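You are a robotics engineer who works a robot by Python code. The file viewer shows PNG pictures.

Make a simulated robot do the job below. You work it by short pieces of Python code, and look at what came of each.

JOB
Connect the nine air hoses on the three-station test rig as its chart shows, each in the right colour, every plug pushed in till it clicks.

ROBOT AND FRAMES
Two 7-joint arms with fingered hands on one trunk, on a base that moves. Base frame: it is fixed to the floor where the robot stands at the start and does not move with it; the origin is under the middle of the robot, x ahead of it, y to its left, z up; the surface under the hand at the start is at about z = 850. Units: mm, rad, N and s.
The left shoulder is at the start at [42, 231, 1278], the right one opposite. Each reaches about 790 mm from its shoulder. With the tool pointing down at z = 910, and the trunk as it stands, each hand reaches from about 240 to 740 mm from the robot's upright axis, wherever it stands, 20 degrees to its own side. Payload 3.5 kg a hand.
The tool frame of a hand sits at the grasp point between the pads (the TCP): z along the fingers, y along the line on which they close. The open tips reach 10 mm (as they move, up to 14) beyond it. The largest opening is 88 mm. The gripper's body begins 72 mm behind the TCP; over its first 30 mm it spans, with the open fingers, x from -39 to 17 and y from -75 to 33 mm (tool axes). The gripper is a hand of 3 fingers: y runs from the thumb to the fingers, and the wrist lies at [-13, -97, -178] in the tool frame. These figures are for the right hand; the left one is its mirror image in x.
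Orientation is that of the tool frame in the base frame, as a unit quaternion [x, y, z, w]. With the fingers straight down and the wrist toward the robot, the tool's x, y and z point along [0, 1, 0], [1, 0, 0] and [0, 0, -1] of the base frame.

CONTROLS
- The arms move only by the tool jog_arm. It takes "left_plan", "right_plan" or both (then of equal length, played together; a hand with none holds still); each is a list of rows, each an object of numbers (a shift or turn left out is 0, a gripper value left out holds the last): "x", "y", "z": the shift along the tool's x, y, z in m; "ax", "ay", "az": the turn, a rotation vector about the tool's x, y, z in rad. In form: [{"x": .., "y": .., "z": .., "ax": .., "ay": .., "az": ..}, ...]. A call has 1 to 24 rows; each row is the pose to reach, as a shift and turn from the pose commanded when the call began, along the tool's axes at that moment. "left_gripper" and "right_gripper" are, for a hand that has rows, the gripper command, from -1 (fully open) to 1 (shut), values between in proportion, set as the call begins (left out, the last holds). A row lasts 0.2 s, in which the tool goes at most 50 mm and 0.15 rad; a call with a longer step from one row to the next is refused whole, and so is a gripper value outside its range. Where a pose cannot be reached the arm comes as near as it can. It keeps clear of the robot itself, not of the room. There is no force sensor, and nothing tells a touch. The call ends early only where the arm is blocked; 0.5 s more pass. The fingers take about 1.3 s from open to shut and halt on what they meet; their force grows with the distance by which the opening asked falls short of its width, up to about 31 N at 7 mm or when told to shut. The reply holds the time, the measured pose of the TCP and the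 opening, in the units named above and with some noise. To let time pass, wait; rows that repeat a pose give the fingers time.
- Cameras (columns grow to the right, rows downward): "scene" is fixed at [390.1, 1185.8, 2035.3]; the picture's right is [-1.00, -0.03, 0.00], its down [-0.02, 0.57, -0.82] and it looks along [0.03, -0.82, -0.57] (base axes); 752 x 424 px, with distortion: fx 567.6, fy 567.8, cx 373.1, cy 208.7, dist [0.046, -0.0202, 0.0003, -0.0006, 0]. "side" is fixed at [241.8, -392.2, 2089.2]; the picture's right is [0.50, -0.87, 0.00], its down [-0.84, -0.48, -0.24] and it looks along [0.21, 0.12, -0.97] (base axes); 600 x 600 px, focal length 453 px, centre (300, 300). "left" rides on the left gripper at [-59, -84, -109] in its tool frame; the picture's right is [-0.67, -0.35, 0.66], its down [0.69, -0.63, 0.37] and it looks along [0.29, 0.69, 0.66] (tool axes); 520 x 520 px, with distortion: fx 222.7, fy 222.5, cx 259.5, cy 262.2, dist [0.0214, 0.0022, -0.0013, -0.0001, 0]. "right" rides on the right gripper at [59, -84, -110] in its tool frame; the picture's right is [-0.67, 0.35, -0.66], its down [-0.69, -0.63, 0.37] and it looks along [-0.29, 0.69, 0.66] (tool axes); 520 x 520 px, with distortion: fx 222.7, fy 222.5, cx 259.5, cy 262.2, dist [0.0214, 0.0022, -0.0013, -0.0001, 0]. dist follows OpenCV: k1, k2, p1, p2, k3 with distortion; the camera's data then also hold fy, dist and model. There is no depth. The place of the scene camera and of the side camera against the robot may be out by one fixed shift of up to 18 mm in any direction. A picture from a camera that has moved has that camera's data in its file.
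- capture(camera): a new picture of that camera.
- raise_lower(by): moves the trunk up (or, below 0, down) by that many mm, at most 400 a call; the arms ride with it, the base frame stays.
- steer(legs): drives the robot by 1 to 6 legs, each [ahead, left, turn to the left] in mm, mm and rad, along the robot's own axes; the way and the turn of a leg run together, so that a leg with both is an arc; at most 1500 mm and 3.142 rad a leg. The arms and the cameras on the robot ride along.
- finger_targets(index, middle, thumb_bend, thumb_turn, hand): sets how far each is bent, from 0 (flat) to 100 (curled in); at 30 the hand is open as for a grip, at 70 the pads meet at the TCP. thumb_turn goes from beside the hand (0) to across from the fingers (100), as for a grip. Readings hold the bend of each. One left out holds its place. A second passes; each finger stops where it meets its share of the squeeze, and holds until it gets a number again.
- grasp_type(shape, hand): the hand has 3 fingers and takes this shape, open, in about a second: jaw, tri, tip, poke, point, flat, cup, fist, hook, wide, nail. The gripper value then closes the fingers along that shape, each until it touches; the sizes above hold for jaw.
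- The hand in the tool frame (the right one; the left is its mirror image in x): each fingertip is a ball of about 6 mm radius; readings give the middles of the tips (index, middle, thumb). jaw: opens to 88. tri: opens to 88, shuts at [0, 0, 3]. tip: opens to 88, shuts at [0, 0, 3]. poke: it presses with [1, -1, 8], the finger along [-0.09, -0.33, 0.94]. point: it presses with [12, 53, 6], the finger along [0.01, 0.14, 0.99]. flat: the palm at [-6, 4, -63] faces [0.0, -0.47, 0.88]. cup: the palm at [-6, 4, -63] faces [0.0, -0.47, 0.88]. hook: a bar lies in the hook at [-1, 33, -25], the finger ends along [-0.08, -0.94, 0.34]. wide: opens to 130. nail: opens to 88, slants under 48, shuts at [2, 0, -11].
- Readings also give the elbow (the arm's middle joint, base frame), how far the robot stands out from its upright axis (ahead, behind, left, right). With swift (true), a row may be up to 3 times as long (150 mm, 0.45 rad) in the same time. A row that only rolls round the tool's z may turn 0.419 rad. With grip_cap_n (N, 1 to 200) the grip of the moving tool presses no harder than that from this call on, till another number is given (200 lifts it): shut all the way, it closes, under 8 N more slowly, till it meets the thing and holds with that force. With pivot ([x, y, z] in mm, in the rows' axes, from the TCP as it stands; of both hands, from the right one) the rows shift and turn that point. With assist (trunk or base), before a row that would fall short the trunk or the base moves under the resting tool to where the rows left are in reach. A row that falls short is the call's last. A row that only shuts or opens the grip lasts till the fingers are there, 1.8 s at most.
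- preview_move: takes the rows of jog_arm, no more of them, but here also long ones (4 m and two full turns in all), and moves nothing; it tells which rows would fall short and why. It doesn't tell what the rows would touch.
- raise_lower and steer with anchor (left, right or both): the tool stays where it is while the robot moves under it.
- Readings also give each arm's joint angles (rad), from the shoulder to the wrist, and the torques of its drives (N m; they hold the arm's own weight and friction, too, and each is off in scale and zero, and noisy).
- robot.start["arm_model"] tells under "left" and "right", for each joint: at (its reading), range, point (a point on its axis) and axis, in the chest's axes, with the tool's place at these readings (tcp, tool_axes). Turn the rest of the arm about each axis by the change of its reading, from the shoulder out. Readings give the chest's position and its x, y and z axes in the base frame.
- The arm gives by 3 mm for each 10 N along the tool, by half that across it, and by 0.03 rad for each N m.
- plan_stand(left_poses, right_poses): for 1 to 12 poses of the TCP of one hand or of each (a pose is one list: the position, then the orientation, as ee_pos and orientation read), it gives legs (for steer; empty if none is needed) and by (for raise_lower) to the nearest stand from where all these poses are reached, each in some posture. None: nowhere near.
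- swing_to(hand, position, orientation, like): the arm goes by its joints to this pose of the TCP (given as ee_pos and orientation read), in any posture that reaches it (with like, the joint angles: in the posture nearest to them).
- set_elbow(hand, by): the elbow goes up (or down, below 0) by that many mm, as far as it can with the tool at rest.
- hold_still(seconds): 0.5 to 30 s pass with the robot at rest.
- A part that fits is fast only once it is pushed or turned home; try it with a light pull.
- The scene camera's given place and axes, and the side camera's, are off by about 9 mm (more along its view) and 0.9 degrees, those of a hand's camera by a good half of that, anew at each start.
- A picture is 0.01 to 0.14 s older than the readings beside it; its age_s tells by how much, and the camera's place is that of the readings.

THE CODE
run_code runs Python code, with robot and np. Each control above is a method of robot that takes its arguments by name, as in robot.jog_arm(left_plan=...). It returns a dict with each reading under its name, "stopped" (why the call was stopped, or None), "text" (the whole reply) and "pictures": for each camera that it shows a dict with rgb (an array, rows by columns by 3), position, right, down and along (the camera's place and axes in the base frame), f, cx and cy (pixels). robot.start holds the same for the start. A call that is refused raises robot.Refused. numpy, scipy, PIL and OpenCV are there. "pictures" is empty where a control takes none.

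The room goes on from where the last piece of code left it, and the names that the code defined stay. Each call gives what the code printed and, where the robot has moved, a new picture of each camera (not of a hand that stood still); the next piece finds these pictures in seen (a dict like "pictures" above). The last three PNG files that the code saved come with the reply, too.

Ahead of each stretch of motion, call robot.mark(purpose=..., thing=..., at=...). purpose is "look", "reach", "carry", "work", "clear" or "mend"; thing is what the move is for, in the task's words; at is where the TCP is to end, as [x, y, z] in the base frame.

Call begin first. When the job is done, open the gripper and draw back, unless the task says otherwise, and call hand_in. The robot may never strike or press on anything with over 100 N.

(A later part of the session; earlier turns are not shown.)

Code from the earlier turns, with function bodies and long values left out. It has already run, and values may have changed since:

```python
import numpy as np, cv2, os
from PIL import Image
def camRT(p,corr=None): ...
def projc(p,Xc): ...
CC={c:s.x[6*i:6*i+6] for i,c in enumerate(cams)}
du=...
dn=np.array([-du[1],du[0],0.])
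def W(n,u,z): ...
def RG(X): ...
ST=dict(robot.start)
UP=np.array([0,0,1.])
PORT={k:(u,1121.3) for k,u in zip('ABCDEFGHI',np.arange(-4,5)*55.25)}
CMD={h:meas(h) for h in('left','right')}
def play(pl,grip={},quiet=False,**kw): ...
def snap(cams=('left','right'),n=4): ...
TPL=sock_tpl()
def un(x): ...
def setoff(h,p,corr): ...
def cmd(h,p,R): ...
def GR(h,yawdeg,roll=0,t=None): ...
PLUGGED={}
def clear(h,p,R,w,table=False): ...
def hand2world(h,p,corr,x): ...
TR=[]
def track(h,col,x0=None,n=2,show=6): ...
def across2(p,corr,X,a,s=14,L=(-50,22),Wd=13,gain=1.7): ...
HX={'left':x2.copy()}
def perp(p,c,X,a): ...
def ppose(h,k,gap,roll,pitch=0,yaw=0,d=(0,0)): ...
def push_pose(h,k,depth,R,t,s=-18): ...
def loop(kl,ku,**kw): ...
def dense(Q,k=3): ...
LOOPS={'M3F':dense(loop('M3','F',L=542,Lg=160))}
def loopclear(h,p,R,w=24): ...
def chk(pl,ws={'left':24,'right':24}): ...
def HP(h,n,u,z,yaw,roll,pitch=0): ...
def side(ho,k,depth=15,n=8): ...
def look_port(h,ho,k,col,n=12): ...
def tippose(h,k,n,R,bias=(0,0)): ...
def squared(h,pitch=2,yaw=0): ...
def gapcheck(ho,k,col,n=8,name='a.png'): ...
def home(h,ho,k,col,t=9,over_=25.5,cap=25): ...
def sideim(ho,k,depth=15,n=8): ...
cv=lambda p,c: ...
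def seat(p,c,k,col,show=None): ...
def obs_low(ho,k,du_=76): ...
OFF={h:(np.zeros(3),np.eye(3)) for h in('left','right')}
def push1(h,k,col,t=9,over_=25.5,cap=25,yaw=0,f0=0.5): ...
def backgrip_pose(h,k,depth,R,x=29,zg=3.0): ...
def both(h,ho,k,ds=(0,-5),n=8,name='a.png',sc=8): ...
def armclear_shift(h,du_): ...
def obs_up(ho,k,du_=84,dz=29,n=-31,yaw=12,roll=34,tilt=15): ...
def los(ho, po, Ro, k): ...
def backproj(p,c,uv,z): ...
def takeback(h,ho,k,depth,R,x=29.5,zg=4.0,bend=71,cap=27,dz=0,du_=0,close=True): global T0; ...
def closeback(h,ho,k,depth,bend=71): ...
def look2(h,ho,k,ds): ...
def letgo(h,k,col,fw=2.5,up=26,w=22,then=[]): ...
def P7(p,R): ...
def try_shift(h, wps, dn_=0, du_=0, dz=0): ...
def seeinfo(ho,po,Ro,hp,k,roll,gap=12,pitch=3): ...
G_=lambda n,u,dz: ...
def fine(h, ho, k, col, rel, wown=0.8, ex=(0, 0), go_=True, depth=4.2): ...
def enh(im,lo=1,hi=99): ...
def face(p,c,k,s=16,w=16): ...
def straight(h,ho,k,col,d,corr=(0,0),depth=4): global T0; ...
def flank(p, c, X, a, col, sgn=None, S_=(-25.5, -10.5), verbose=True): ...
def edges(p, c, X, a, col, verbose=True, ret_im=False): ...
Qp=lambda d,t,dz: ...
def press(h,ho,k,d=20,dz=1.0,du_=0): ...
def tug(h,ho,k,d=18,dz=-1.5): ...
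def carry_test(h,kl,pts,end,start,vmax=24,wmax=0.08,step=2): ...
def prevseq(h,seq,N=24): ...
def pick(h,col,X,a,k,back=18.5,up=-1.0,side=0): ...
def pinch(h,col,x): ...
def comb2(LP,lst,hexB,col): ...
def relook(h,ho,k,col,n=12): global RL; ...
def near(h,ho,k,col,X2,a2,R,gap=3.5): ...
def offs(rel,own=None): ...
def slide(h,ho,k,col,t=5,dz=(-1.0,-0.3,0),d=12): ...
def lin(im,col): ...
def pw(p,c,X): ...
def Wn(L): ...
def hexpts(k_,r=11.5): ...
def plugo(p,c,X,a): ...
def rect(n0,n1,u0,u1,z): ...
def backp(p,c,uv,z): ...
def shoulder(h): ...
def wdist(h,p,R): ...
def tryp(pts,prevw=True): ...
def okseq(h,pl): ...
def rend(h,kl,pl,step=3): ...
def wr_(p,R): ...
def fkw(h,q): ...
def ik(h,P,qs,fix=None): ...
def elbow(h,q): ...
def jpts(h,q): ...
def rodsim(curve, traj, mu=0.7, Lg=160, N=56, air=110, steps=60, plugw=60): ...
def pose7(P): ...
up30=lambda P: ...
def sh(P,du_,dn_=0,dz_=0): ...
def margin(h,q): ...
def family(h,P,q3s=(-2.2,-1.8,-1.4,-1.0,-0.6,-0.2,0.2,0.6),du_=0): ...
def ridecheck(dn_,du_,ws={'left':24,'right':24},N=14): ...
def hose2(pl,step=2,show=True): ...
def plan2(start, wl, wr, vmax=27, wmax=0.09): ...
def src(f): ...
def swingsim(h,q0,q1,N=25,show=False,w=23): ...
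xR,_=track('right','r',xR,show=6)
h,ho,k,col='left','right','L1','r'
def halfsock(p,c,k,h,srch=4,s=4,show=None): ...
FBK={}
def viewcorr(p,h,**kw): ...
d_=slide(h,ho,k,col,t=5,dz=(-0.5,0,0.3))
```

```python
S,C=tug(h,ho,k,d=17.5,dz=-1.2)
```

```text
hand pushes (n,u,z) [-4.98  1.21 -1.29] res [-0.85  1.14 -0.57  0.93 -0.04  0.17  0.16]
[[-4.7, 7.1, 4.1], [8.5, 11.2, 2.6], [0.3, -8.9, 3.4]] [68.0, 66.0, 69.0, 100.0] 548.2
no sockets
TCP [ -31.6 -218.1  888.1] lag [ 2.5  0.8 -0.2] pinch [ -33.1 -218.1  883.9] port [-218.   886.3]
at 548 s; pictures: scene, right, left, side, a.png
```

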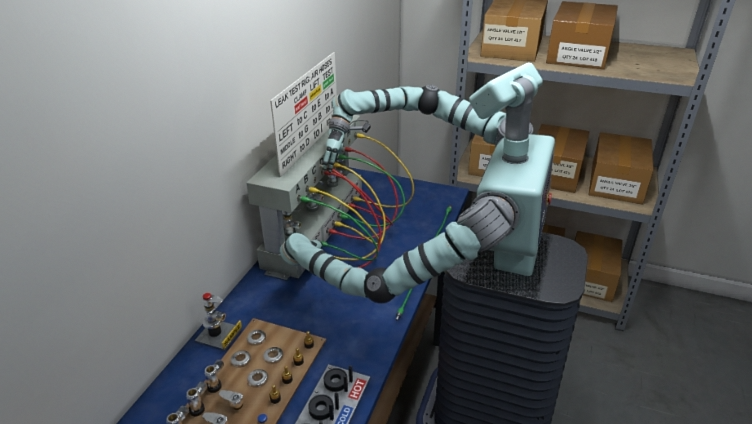

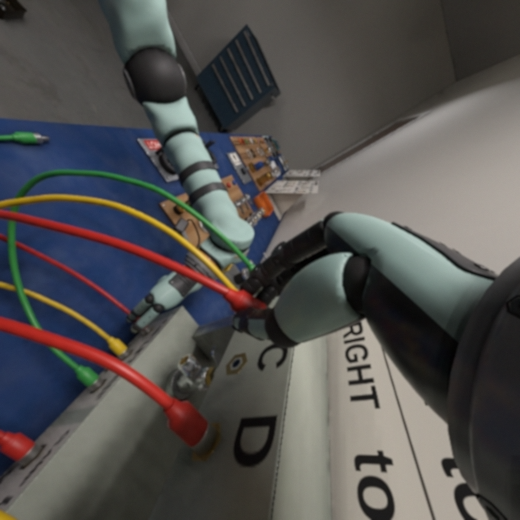

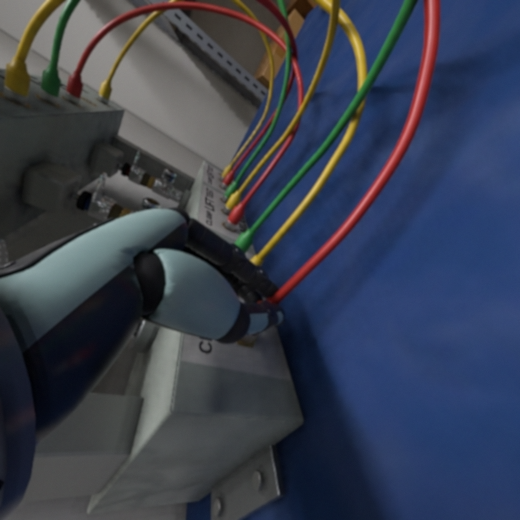

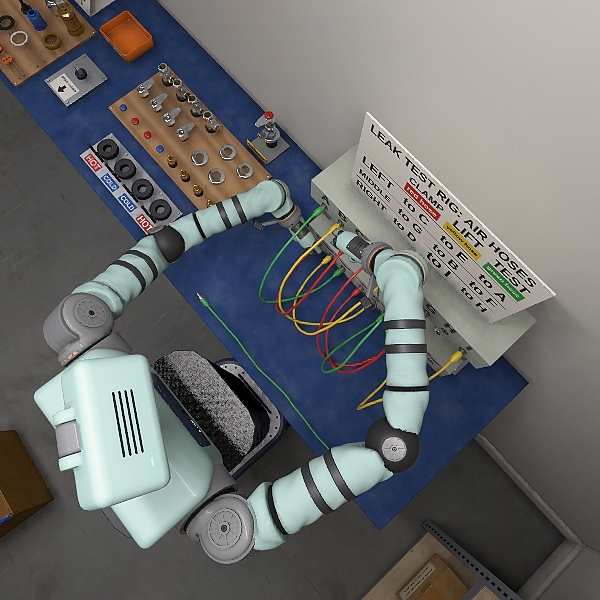

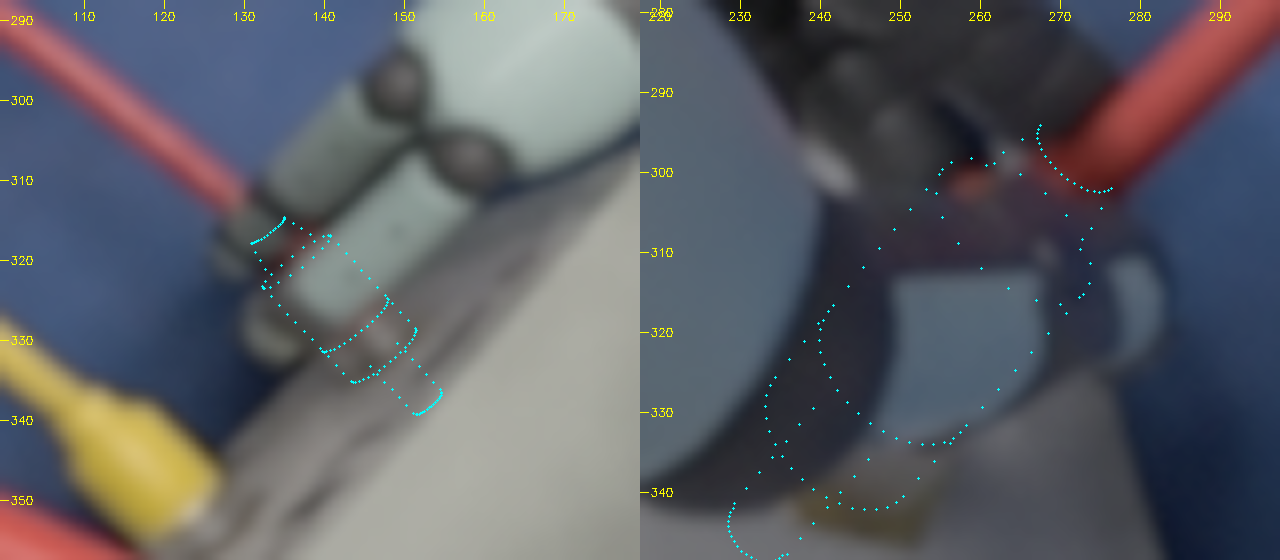

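```python
letgo(h,k,col,w=22); FBK.clear()
PLUGGED.pop('L1'); PLUGGED['L1']='r'
q,co=gapcheck(ho,k,col,n=12); seat(q,co,k,col); ql=snap((h,),6)[h]; seat(ql,CC[h],k,col)
xR,_=track('right','r',xR,show=6)
```

```text
L1 right shoulder n -0.97 lat [-1.8  0.2] [ 2.1 -0.2] dist 441.0 behind 15.0 rms 1.82
L1 left shoulder n -6.88 lat [ 3.  -0.2] [-3.9  4.5] dist 185.0 behind 38.0 rms 2.54
t 549.6 w 8.1 [[3.8, 9.2, 2.6], [-8.8, 10.1, 3.0], [-1.3, -11.9, 3.4]]
right shoulder [-19.    -0.64  -1.56] pitch,yaw [-10.43   1.12] +- [0.95 0.63] at s=-18 [-1.31 -0.99  1.69] rms 0.76
at 550 s; pictures: scene, left, side, a.png, t.png
```

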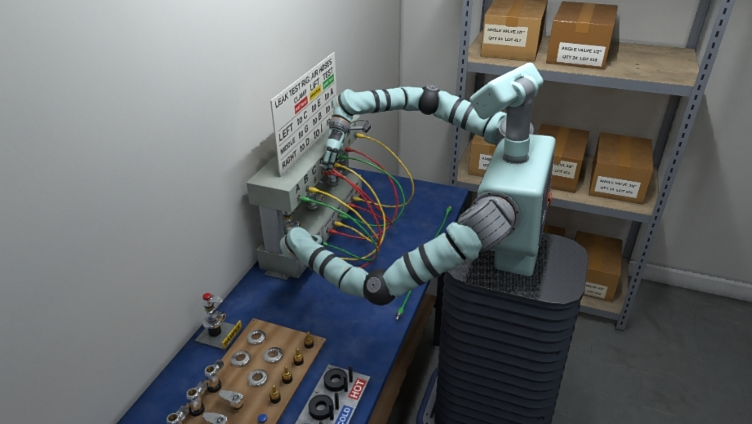

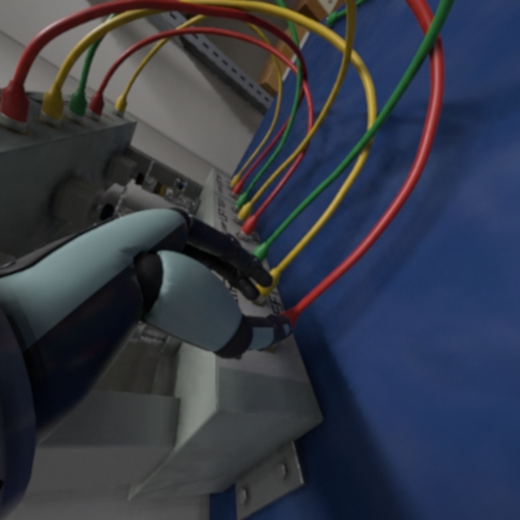

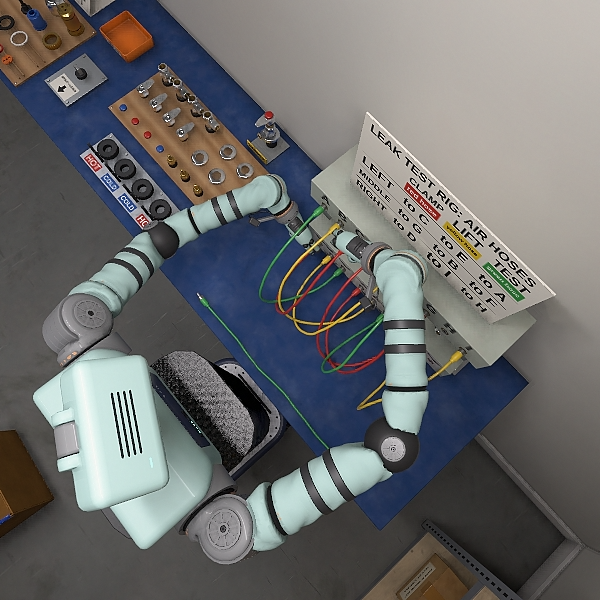

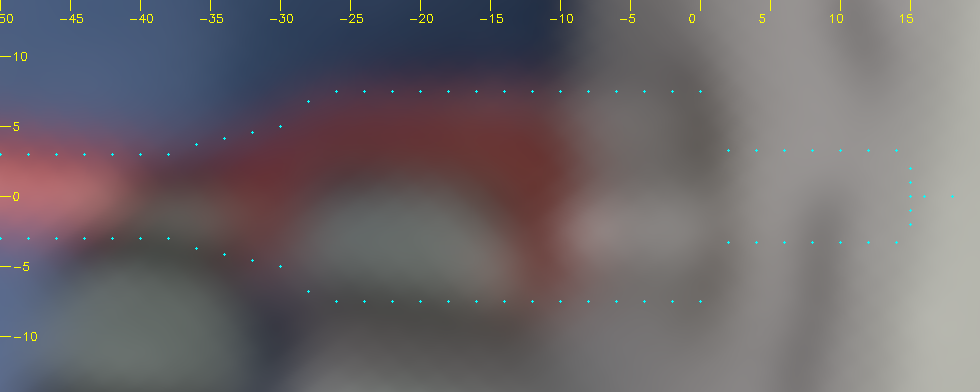

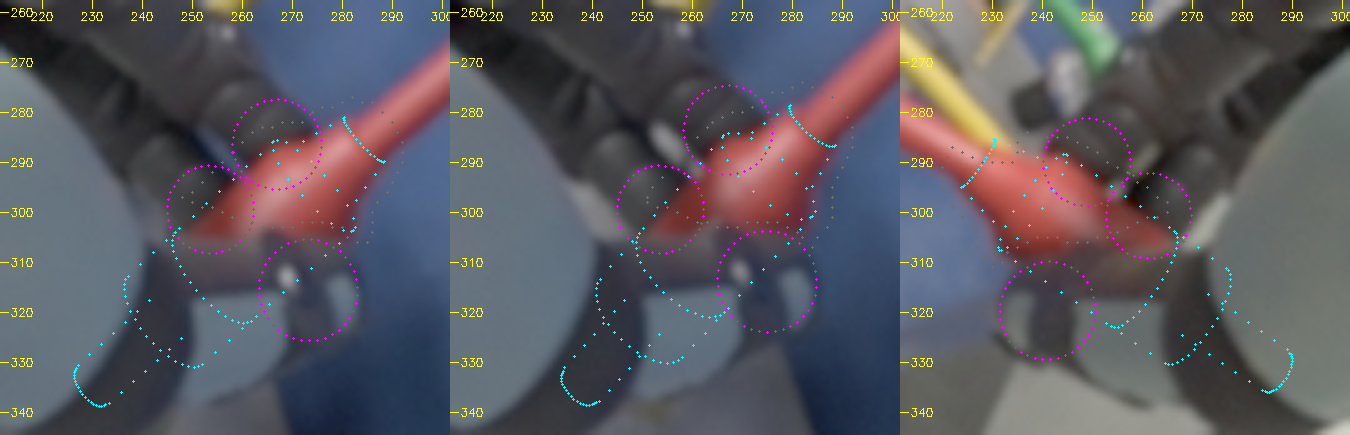

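```python
LOOPS['L1C']=dense(loop('L1','C',L=542,Lg=160))
h,ho,k='right','left','C'
HX['right']=np.array([-19.0,-1.2,-1.6,-0.17,0.0])
print(RG(CMD['left'][0]).round())
for pt in[(-47,-207,995,2,30,10),(-47,-230,995,2,30,10),(-47,-260,995,2,30,10),(-47,-230,970,2,40,10),(-45,-250,1010,2,35,10),(-45,-240,1020,0,45,10),(-45,-200,960,0,45,10)]:
    P_=(W(*pt[:3]),GR('left',*pt[3:]))
    s=seeinfo('left',*P_,'right','C',-4); print(pt,s['cam'],s['d'],s['px'],s['occ'],s['sin'],s['clr'],s['loop'],s['los'],round(wdist('left',*P_)))
for rl in(-6,0,4):
    P_=ppose('right','C',-8,rl,3); print(rl,clear('right',*P_,11,True)[:3],loopclear('right',*P_,22)[:2],round(wdist('right',*P_)))
```

```text
[ -39. -225.  914.]
(-47, -207, 995, 2, 30, 10) [-124. -321. 1036.] 253 [148. 198.] [-4.  -0.1  1.6  1.9  5.6 16.8] 0.6 (35.2, 'plugA', 'p') (37, 'L3A', 'p') (-0.7, 'L1C') 520
(-47, -230, 995, 2, 30, 10) [-124. -344. 1036.] 273 [160. 194.] [-3.1  1.2  3.   2.2  5.3 16.6] 0.63 (40.1, 'plugA', 'p') (44, 'L3A', 'p') (-0.7, 'L1C') 524
(-47, -260, 995, 2, 30, 10) [-124. -374. 1036.] 299 [172. 189.] [-0.1  4.4  6.2  2.6  5.1 16.4] 0.66 (44.8, 'beam', 'p') (62, 'L3A', 'p') (-0.7, 'L1C') 529
(-47, -230, 970, 2, 40, 10) [-124. -349.  991.] 295 [169. 189.] [-0.9  3.7  5.5  3.2  5.3 16.6] 0.5 (47.9, 'base', 't') (66, 'L1C', 't') (-0.7, 'L1C') 541
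(-45, -250, 1010, 2, 35, 10) [-122. -367. 1041.] 291 [193. 201.] [-0.9  4.1  6.   2.6  5.1 16.4] 0.66 (36.8, 'beam', 'p') (51, 'L3A', 'p') (-0.7, 'L1C') 531
(-45, -240, 1020, 0, 45, 10) [-118. -363. 1030.] 289 [216. 220.] [-4.   1.3  3.4  2.9  4.9 16.3] 0.63 (34.7, 'beam', 'p') (48, 'L3A', 'f') (-0.7, 'L1C') 543
(-45, -200, 960, 0, 45, 10) [-118. -323.  970.] 283 [157. 191.] [-1.7  2.3  4.   3.7  5.5 16.6] 0.4 (41.1, 'base', 't') (51, 'L1C', 't') (-0.7, 'L1C') 554
-6 [(-2.6, 'beam', 'f'), (6.7, 'chart', 'w'), (19.8, 'plugB', 'f')] [(9, 'L1C', 't'), (22, 'M2B', 'f')] 620
0 [(-1.7, 'beam', 'f'), (6.2, 'chart', 'w'), (22.3, 'plugB', 'f')] [(9, 'L1C', 't'), (24, 'M2B', 'f')] 614
4 [(-1.5, 'beam', 'f'), (5.9, 'chart', 'w'), (21.6, 'plugD', 't')] [(9, 'L1C', 't'), (24, 'R1D', 't')] 610
at 550 s; pictures: none, as the robot has not moved
```

```python
L1C=LOOPS.pop('L1C')
for kw in[dict(),dict(dz=31),dict(du_=100,dz=33),dict(du_=160,dz=33),dict(du_=170,dz=10,roll=30),dict(du_=165,dz=-20,roll=20,n=-40,yaw=5,tilt=10),dict(du_=160,dz=-60,roll=20,n=-42,yaw=3,tilt=10),dict(du_=160,dz=-90,roll=20,n=-42,yaw=3,tilt=10)]:
    P_=obs_up('left','C',**kw)
    for rl in(-6,2):
        s=seeinfo('left',*P_,'right','C',rl,pitch=6); print(kw,RG(P_[0]).round(),rl,s['cam'],s['d'],s['px'],s['occ'],s['sin'],s['clr'],s['loop'],s['los'],round(wdist('left',*P_)))
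LOOPS['L1C']=L1C
for pt in(3,6,9):
  for rl in(-6,2):
    P_=ppose('right','C',-4,rl,pt); print(pt,rl,clear('right',*P_,11,True)[:3],round(wdist('right',*P_)))
```

```text
{} [ -31. -194. 1151.] -6 [ -86. -324. 1179.] 233 [284. 291.] [ 6.3  6.9  3.1 -1.   2.1 13.1] 0.97 (5.5, 'plugA', 't') (13, 'L3A', 't') (6.6, 'B') 551
{} [ -31. -194. 1151.] 2 [ -86. -324. 1179.] 233 [284. 291.] [ 6.3  8.4  4.4  0.2  2.4 13.1] 0.92 (5.5, 'plugA', 't') (13, 'L3A', 't') (6.6, 'B') 551
{'dz': 31} [ -31. -194. 1153.] -6 [ -86. -324. 1181.] 233 [286. 292.] [ 6.1  6.8  3.  -1.1  2.1 13.1] 0.97 (7.3, 'plugA', 't') (15, 'L3A', 't') (7.1, 'B') 551
{'dz': 31} [ -31. -194. 1153.] 2 [ -86. -324. 1181.] 233 [286. 292.] [ 6.1  8.4  4.4  0.2  2.3 13.1] 0.92 (7.3, 'plugA', 't') (15, 'L3A', 't') (7.1, 'B') 551
{'du_': 100, 'dz': 33} [ -31. -210. 1155.] -6 [ -86. -340. 1183.] 249 [287. 287.] [ 9.1  7.4  3.5 -0.7  2.  13.1] 0.97 (7.9, 'plugA', 't') (14, 'L3A', 't') (6.6, 'B') 553
{'du_': 100, 'dz': 33} [ -31. -210. 1155.] 2 [ -86. -340. 1183.] 249 [287. 287.] [ 9.1  8.9  4.9  0.6  2.2 13. ] 0.92 (7.9, 'plugA', 't') (14, 'L3A', 't') (6.6, 'B') 553
{'du_': 160, 'dz': 33} [ -31. -270. 1155.] -6 [ -86. -400. 1183.] 305 [284. 271.] [ 4.3  8.3  5.   0.8  1.7 12.9] 0.95 (19.1, 'beam', 'f') (44, 'L3A', 'f') (3.8, 'B') 565
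{'du_': 160, 'dz': 33} [ -31. -270. 1155.] 2 [ -86. -400. 1183.] 305 [284. 271.] [ 4.3  8.3  6.2  1.8  2.3 13. ] 0.9 (19.1, 'beam', 'f') (44, 'L3A', 'f') (3.8, 'B') 565
{'du_': 170, 'dz': 10, 'roll': 30} [ -31. -280. 1132.] -6 [ -87. -408. 1168.] 310 [263. 256.] [-3.8  1.   3.3  1.1  2.  13. ] 0.93 (19.2, 'beam', 'f') (38, 'L3A', 'f') (0.9, 'B') 564
{'du_': 170, 'dz': 10, 'roll': 30} [ -31. -280. 1132.] 2 [ -87. -408. 1168.] 310 [263. 256.] [-3.8  1.   3.3  2.2  2.7 13.2] 0.87 (19.2, 'beam', 'f') (38, 'L3A', 'f') (0.9, 'B') 564
{'du_': 165, 'dz': -20, 'roll': 20, 'n': -40, 'yaw': 5, 'tilt': 10} [ -40. -275. 1102.] -6 [-103. -389. 1164.] 296 [225. 232.] [-7.7 -2.6 -0.5 -0.3  3.1 14.1] 0.93 (22.8, 'plugA', 'f') (27, 'L3A', 'f') (0.6, 'B') 541
{'du_': 165, 'dz': -20, 'roll': 20, 'n': -40, 'yaw': 5, 'tilt': 10} [ -40. -275. 1102.] 2 [-103. -389. 1164.] 296 [225. 232.] [-7.7 -2.6 -0.5  1.1  3.7 14.2] 0.87 (22.8, 'plugA', 'f') (27, 'L3A', 'f') (0.6, 'B') 541
{'du_': 160, 'dz': -60, 'roll': 20, 'n': -42, 'yaw': 3, 'tilt': 10} [ -42. -270. 1062.] -6 [-109. -381. 1124.] 288 [198. 215.] [-5.9 -1.   1.   0.3  4.4 14.9] 0.87 (23.3, 'plugA', 'f') (30, 'L3A', 'f') (-6.4, 'B') 533
{'du_': 160, 'dz': -60, 'roll': 20, 'n': -42, 'yaw': 3, 'tilt': 10} [ -42. -270. 1062.] 2 [-109. -381. 1124.] 288 [198. 215.] [-5.9 -1.   1.   2.3  4.2 15.1] 0.79 (23.3, 'plugA', 'f') (30, 'L3A', 'f') (-6.4, 'B') 533
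{'du_': 160, 'dz': -90, 'roll': 20, 'n': -42, 'yaw': 3, 'tilt': 10} [ -42. -270. 1032.] -6 [-109. -381. 1094.] 289 [174. 202.] [-5.7 -0.9  1.   1.7  4.5 15.3] 0.81 (29.1, 'beam', 'p') (41, 'L3A', 'p') (-1.6, 'B') 535
{'du_': 160, 'dz': -90, 'roll': 20, 'n': -42, 'yaw': 3, 'tilt': 10} [ -42. -270. 1032.] 2 [-109. -381. 1094.] 289 [174. 202.] [-5.7 -0.9  1.   2.7  4.4 15.6] 0.72 (29.1, 'beam', 'p') (41, 'L3A', 'p') (-1.6, 'B') 535
3 -6 [(1.4, 'beam', 'f'), (10.7, 'chart', 'w'), (19.8, 'plugB', 'f')] 617
3 2 [(2.4, 'beam', 'f'), (10.1, 'chart', 'w'), (22.3, 'plugD', 't')] 608
6 -6 [(4.2, 'beam', 'f'), (19.2, 'plugB', 'f'), (20.3, 'chart', 'w')] 607
6 2 [(5.1, 'beam', 'f'), (19.0, 'chart', 'w'), (21.9, 'plugD', 't')] 599
9 -6 [(6.6, 'beam', 'p'), (18.5, 'plugB', 'f'), (24.3, 'plugD', 't')] 598
9 2 [(7.8, 'beam', 'f'), (21.5, 'plugD', 't'), (22.5, 'plugB', 'f')] 591
at 550 s; pictures: none, as the robot has not moved
```

```python
OB=obs_up('left','C',du_=125,dz=40); LOOPS.pop('L1C'); s=seeinfo('left',*OB,'right','C',1,pitch=6); print(s); LOOPS['L1C']=L1C
OFF['left']=(np.zeros(3),np.eye(3))
pr=snap(('right',),4)['right']; cr,_=viewcorr(pr,'right',near='C'); setoff('right',pr,cr)
wl=[(W(-48,-262,975),GR('left',0,18,10)),(W(-48,-292,1075),GR('left',-4,25,12)),(W(-42,-280,1150),GR('left',-9,31,14)),OB]
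wr=[cmd('right',*HP('right',-33,-106,1171,3,12,19)),cmd('right',*HP('right',-33,-108,1158,2,9,16)),cmd('right',*HP('right',-31,-110,1136,1,4,10)),cmd('right',*ppose('right','C',12,1,6))]
pa=plan2(CMD,wl,wr,vmax=34,wmax=0.1); print(len(pa['left'])); L1C=LOOPS.pop('L1C'); chk(pa,{'left':23,'right':11}); LOOPS['L1C']=L1C; print(min(loopclear('left',p_,R_,23)[0] for p_,R_ in pa['left'])); print(okseq('left',pa['left']),okseq('right',pa['right']))
```

```text
{'cam': array([ -86., -365., 1190.]), 'd': 274, 'px': array([291., 282.]), 'occ': array([11.1,  9.4,  5.3,  0.9,  2. , 12.9]), 'sin': 0.93, 'clr': (19.1, 'beam', 'f'), 'loop': (32, 'L3A', 't'), 'los': (6.6, 'B')}
right sock {'C': 0.97} shift [-0.28 -0.82  0.56] [ 1.03  0.62 -0.17] res 0.0
right actual [ -52.34 -106.58 1171.63] off [-2.06 -1.25 -0.38] [2.99 0.45 0.83]
11
left least clearance ((19.0, 'beam', 'f'), 10) of 11
right least clearance ((18.0, 'beam', 'p'), 10) of 11
hand gap 72.1
left loops ((31, 'L3A', 't'), 10)
right loops ((27, 'R1D', 't'), 10)
(31, 'L3A', 't')
OK OK
at 550 s; pictures: scene, side
```

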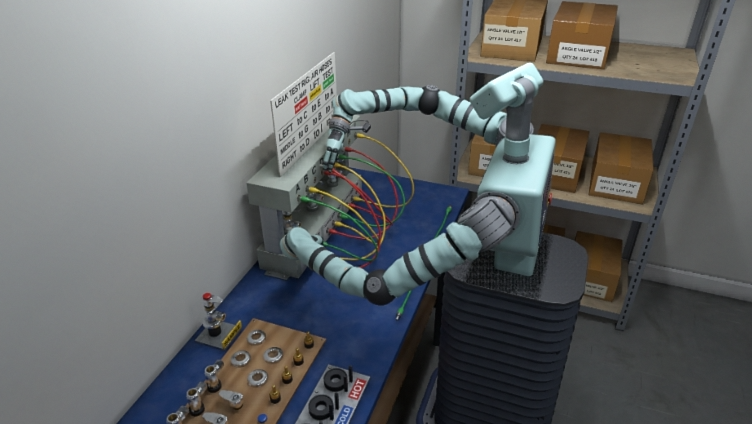

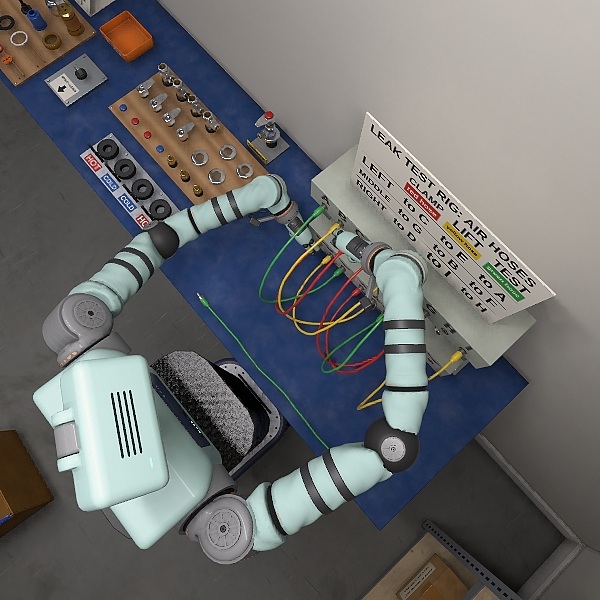

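```python
robot.mark(purpose='carry',thing='red hose plug to port C',at=[float(v) for v in pa['right'][-1][0]])
play(pa)
LP=look_port(h,ho,k,col,n=16); print(ST['right_fingertips'])
```

```text
left nuz [ -31.6 -234.  1162.1] err [-0.6  1.  -0.3] rot(mrad) [-1.  0.  1.] w 22.1 q [1.133, 0.716, -0.298, 1.054, 2.63, -1.829, -0.745] elbow [-297. -449. 1151.]
right nuz [ -45.  -109.9 1120.6] err [-1.1  0.  -0.3] rot(mrad) [-1.  3. -4.] w 8.8 q [1.682, 0.431, -1.171, 0.827, 2.534, -1.543, -0.4] elbow [-255.  160. 1262.]
clock 553.0 chest [-612.7  -76.5 1218.3]
no sockets
no sockets
right actual [ -43.99 -110.47 1119.51] off [-0.06 -0.55 -1.4 ] [-1.02  4.27 -6.12]
tip [ -10.02 -109.07 1121.55] port [-110.  1122.4] axis [0.4 6.2]
right shoulder [-19.48  -1.1   -3.32] pitch,yaw [-15.45  -0.03] +- [0.48 0.17] at s=-18 [-2.13 -1.09  1.47] rms 0.65
own-perp change at tip -1.82 e [ 0.06  0.82 -0.57] cross e [-0.11  0.29  0.95]
[[5.0, 8.8, 2.9], [-8.8, 10.1, 3.0], [-1.7, -12.1, 2.8]]
at 553 s; pictures: scene, right, left, side, a.png
```

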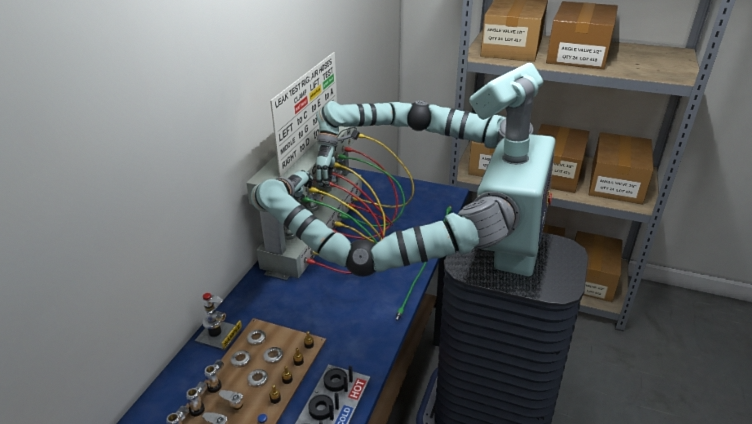

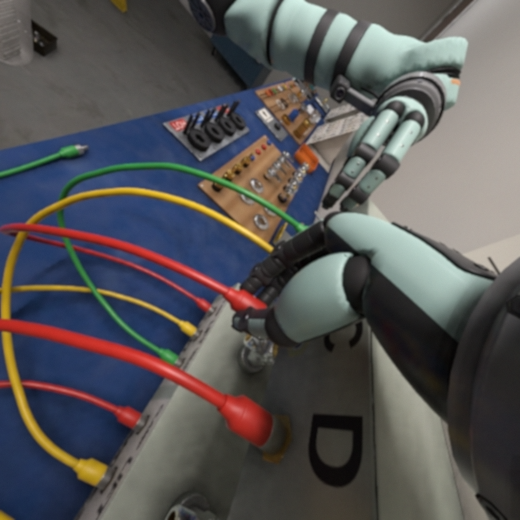

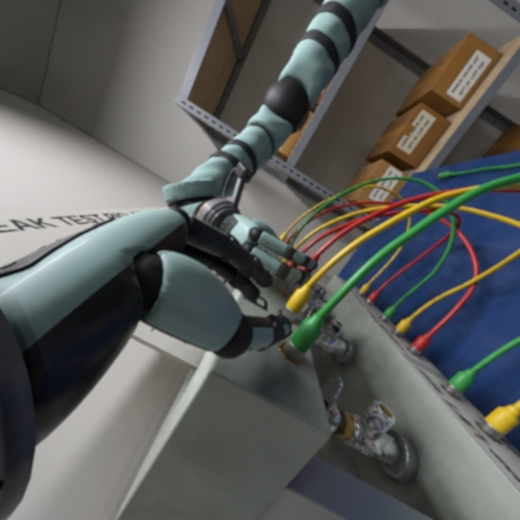

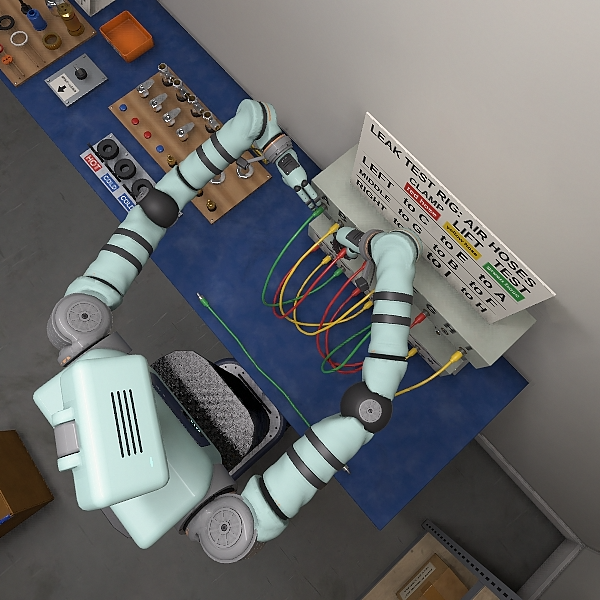

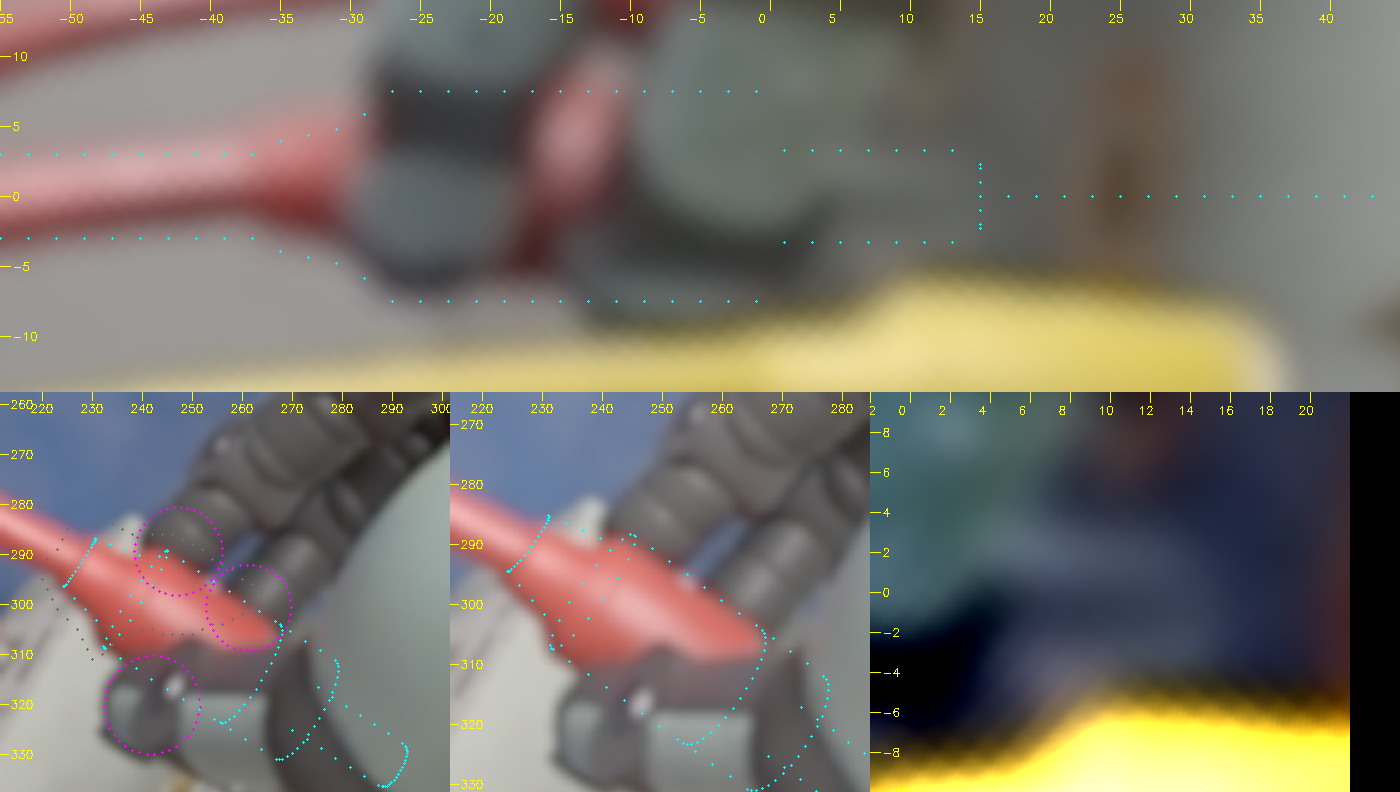

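```python
p=LP['S']['right']; c=LP['c']
def hexline(k_,r=11.3):
    u,z=PORT[k_]; t=np.radians(np.arange(30,391,60)); V=np.c_[u+r*np.cos(t),z+r*np.sin(t)]
    Q=np.vstack([np.linspace(V[i],V[i+1],12) for i in range(6)]); return W(0*Q[:,0],Q[:,0],Q[:,1])
def rect(p,c,k_,half=20,s=14,gain=1.6,r=11.3):
    u,z=PORT[k_]; g=np.arange(-half*s,half*s+1)/s; A,B=np.meshgrid(g,-g); R,t=camRT(p,c); uv=projc(p,(W(0*A,u+A,z+B)-t)@R).astype(np.float32)
    im=cv2.remap(p['rgbf'].astype(np.float32),uv[...,0],uv[...,1],cv2.INTER_CUBIC); im=np.clip(im*gain,0,255).astype(np.uint8).copy()
    for X in hexline(k_,r):
        _,a,b=RG(X); cv2.circle(im,(int(round((a-u+half)*s)),int(round((half-(b-z))*s))),1,(0,255,255),-1)
    return im
Tm=TPL.astype(float); g=np.arange(-54,55)/4; print([ (x,round(Tm[54,54+int(x*4)],2)) for x in np.arange(8.5,12,.5)],[ (x,round(Tm[54-int(x*4),54],2)) for x in np.arange(9.5,13,.5)])
Image.fromarray(np.hstack([rect(p,c,'D',gain=2.2),rect(p,c,'C',gain=2.2)])).save('b.png')
seat(p,c,'D','r')
```

```text
[(np.float64(8.5), np.float64(0.45)), (np.float64(9.0), np.float64(0.45)), (np.float64(9.5), np.float64(0.45)), (np.float64(10.0), np.float64(1.0)), (np.float64(10.5), np.float64(1.0)), (np.float64(11.0), np.float64(1.0)), (np.float64(11.5), np.float64(1.0))] [(np.float64(9.5), np.float64(0.45)), (np.float64(10.0), np.float64(0.45)), (np.float64(10.5), np.float64(0.45)), (np.float64(11.0), np.float64(0.45)), (np.float64(11.5), np.float64(1.0)), (np.float64(12.0), np.float64(1.0)), (np.float64(12.5), np.float64(1.0))]
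D right shoulder n 2.13 lat [ 0.2 -3.8] [0.1 1.2] dist 147.0 behind 39.0 rms 0.82
at 553 s; pictures: b.png
```

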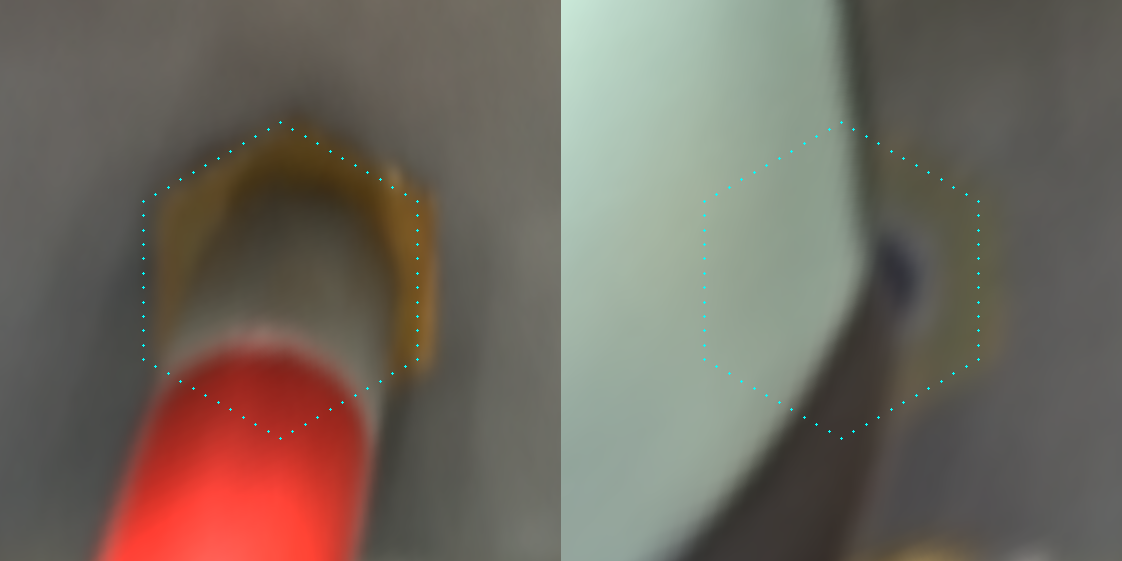

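```python
FBK['right']=-0.9*dn-0.85*du+0.55*UP
c,_=viewcorr(p,'right'); LP['c']=c; setoff(h,p,c)
X_,a_=LP['X'],LP['a']; sft=FBK['right']; e_=perp(LP['S'][ho],LP['co'],X_,a_); dB=-(sft@e_); print('B shift',dB)
LP['X'],LP['a']=hand2world(h,p,c,HX[h])
X2,a2=comb2(LP,[(-33,2.0+dB),(10,-0.4+dB)],-0.3+dB,col)
for pt in(3,4,5):
    R=squared(h,pt,0); print(pt,clear(h,*tippose(h,k,4.5,R),9)[:3],round(wdist(h,*tippose(h,k,4.5,R))))
Image.fromarray(np.vstack([across2(LP['S'][ho],LP['co'],X2,a2,s=14,L=(-55,45),Wd=14)])).save('a.png')
```

```text
no sockets
right actual [ -44.89 -111.32 1120.06] off [-0.96 -1.4  -0.85] [-1.02  4.27 -6.12]
B shift -0.3719342610020035
socket predicted -0.86 seen -0.6719342610020035
relief mid [0.15 0.11 0.09 0.12 0.28] half [3.8 4.  4.1 4.3 4.7] flank [-0.08 -0.07 -0.06 -0.13 -0.21 -0.18 -0.05  0.05  0.08  0.05  0.   -0.02 -0.    0.03  0.03] w [1. 1. 1. 1. 1. 1. 1. 1. 1. 1. 1. 1. 1. 1. 1.]
  flank only: slope 0.7 tip 0.34 | all: slope -0.3 at -20 -0.0 tip -0.16 (toward fingers)
HX [-19.73  -0.72  -1.4 ] [-7.6  4. ] tip [ -10.18 -111.45 1121.31] axis [-3.6  4.1]
3 [(2.9, 'beam', 'f'), (22.7, 'plugB', 'f'), (23.8, 'chart', 'w')] 595
4 [(3.8, 'beam', 'f'), (22.5, 'plugB', 'f'), (24.1, 'plugD', 't')] 592
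5 [(4.8, 'beam', 'f'), (22.4, 'plugB', 'f'), (24.0, 'plugD', 't')] 590
at 553 s; pictures: a.png
```

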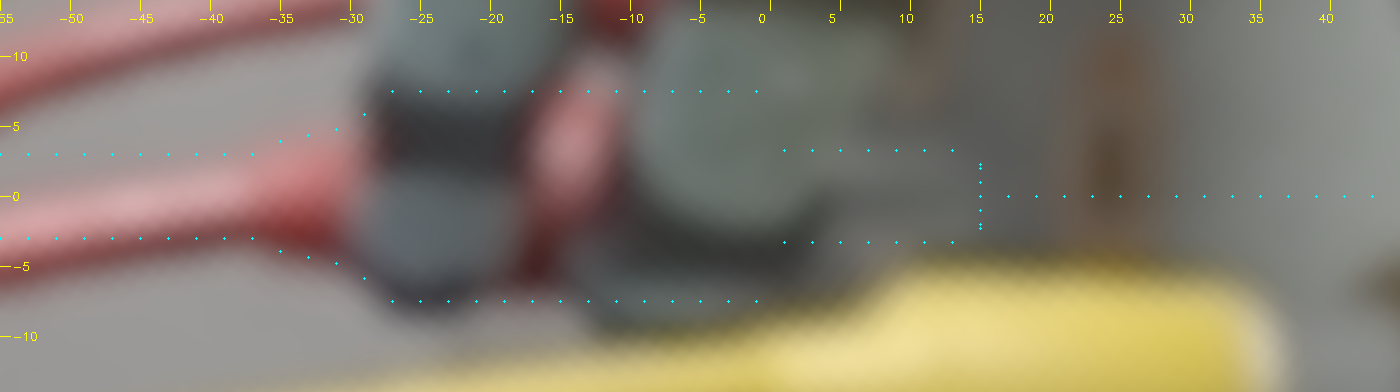

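```python
L1C=LOOPS.pop('L1C'); near(h,ho,k,col,X2,a2,squared(h,3.5,0)); LOOPS['L1C']=L1C
p=RL['S']['right']; Image.fromarray(np.hstack([rect(p,RL['c'],'D',gain=2.2),rect(p,RL['c'],'C',gain=2.2)])).save('t.png')
```

```text
[(-2.1, 'beam', 'f'), (19.8, 'chart', 'w'), (22.5, 'plugB', 'f')]
no sockets
no sockets
right actual [ -37.95 -113.5  1122.28] off [-0.77 -2.83 -0.12] [-1.35  3.99 -0.49]
right shoulder [-19.29  -0.73  -3.38] pitch,yaw [-11.13   3.84] +- [0.49 0.17] at s=-18 [-1.67 -1.94  0.08] rms 0.71
relief mid [0.02 0.04 0.04 0.08 0.24] half [3.7 3.9 4.  4.2 4.6] flank [-0.09 -0.08 -0.06 -0.11 -0.18 -0.16 -0.05  0.03  0.06  0.03 -0.01 -0.03 -0.02  0.02  0.03] w [1. 1. 1. 1. 1. 1. 1. 1. 1. 1. 1. 1. 1. 1. 1.]
  flank only: slope 0.6 tip 0.32 | all: slope -0.1 at -20 -0.02 tip -0.09 (toward fingers)
model tip [  -3.38 -111.62 1123.15] axis [-0.3  3.5] model cross 0.24 toward fingers: edges 1.8 colour fit 3.33 e_f [-0.04 -0.83  0.56] e_cross [-0.06  0.28  0.96] []
at 554 s; pictures: scene, right, side, b.png, a.png, t.png
```

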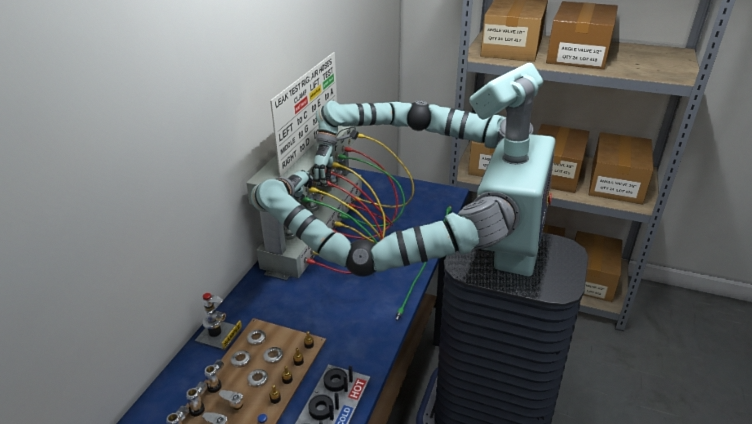

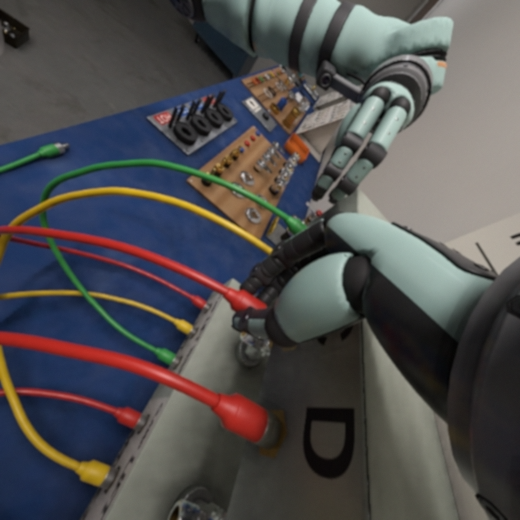

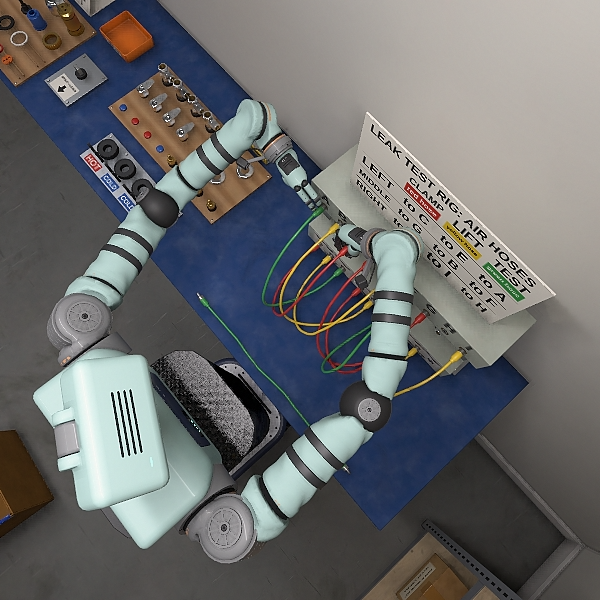

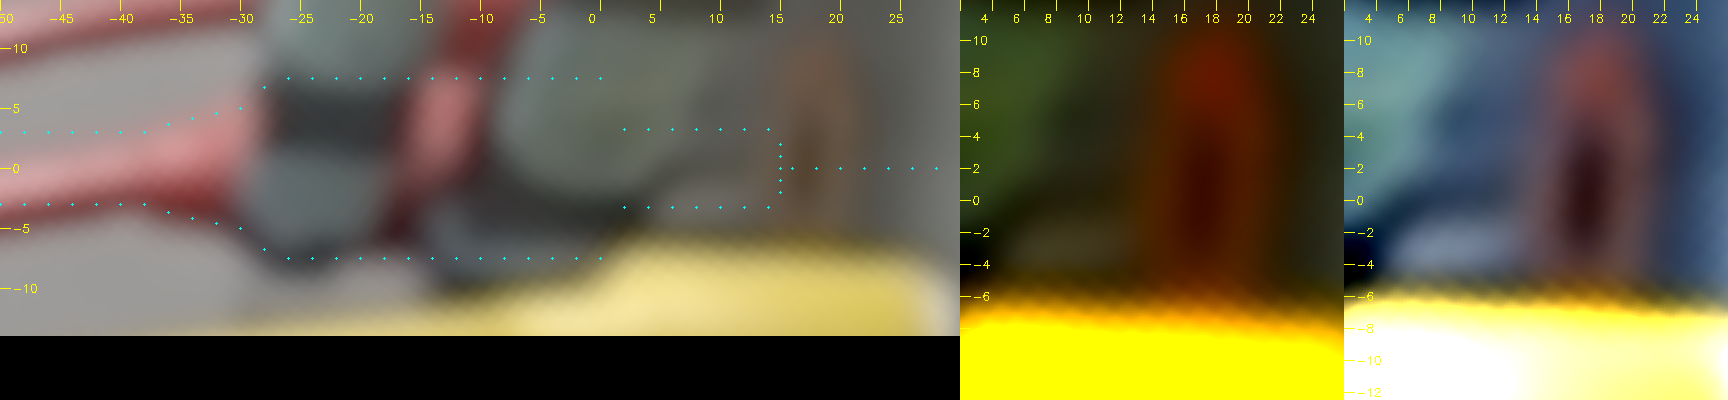

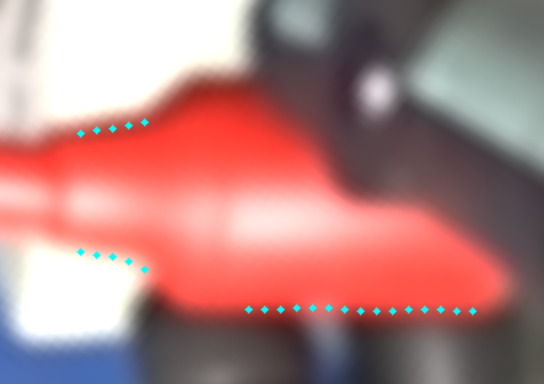

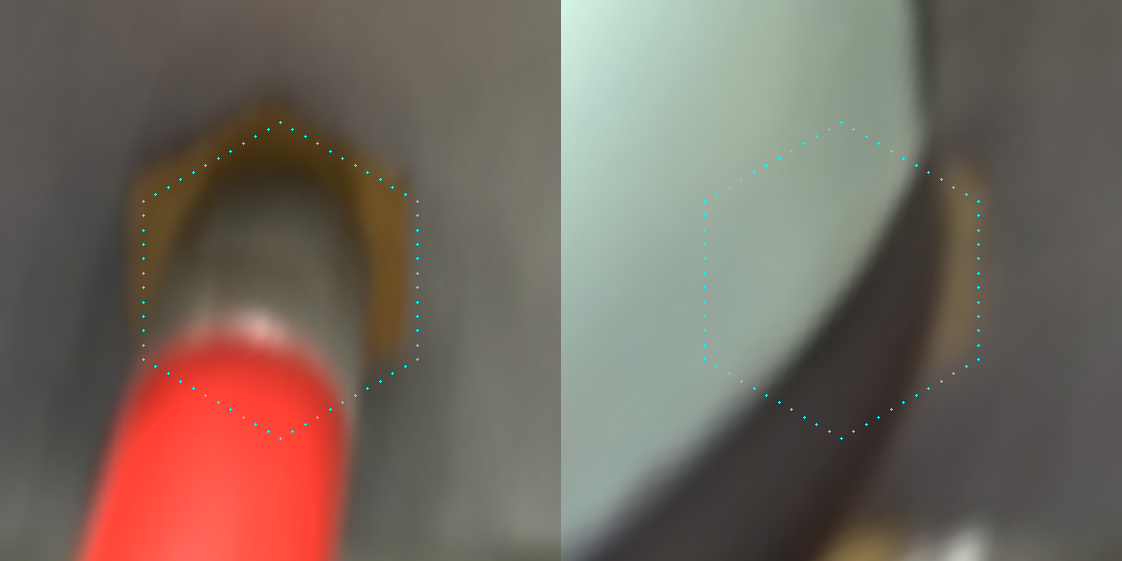

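```python
o=offs(-0.4,1.4); print(o); TR.clear()
r=straight(h,ho,k,col,RL['gap']+3.6,-o*0.9)
```

```text
[-1.65  0.06]
no sockets
right shoulder [-19.59  -0.49  -2.74] pitch,yaw [-10.31   4.1 ] +- [0.47 0.16] at s=-18 [-1.93 -1.78  0.47] rms 0.74
hand pushes (n,u,z) [ 1.17 -0.48 -1.13] res [ 0.3   0.63 -0.42  0.83 -0.06  0.05  0.02]
TCP [ -31.9 -111.5 1123.5] lag [-1.   0.6  1.3] depth 2.9 tip [-109.9 1126.4] w 8.9 [[5.0, 8.8, 2.9], [-9.7, 10.6, 2.7], [-1.7, -12.1, 2.8]]
no sockets
at 556 s; pictures: scene, right, side, t.png, a.png
```

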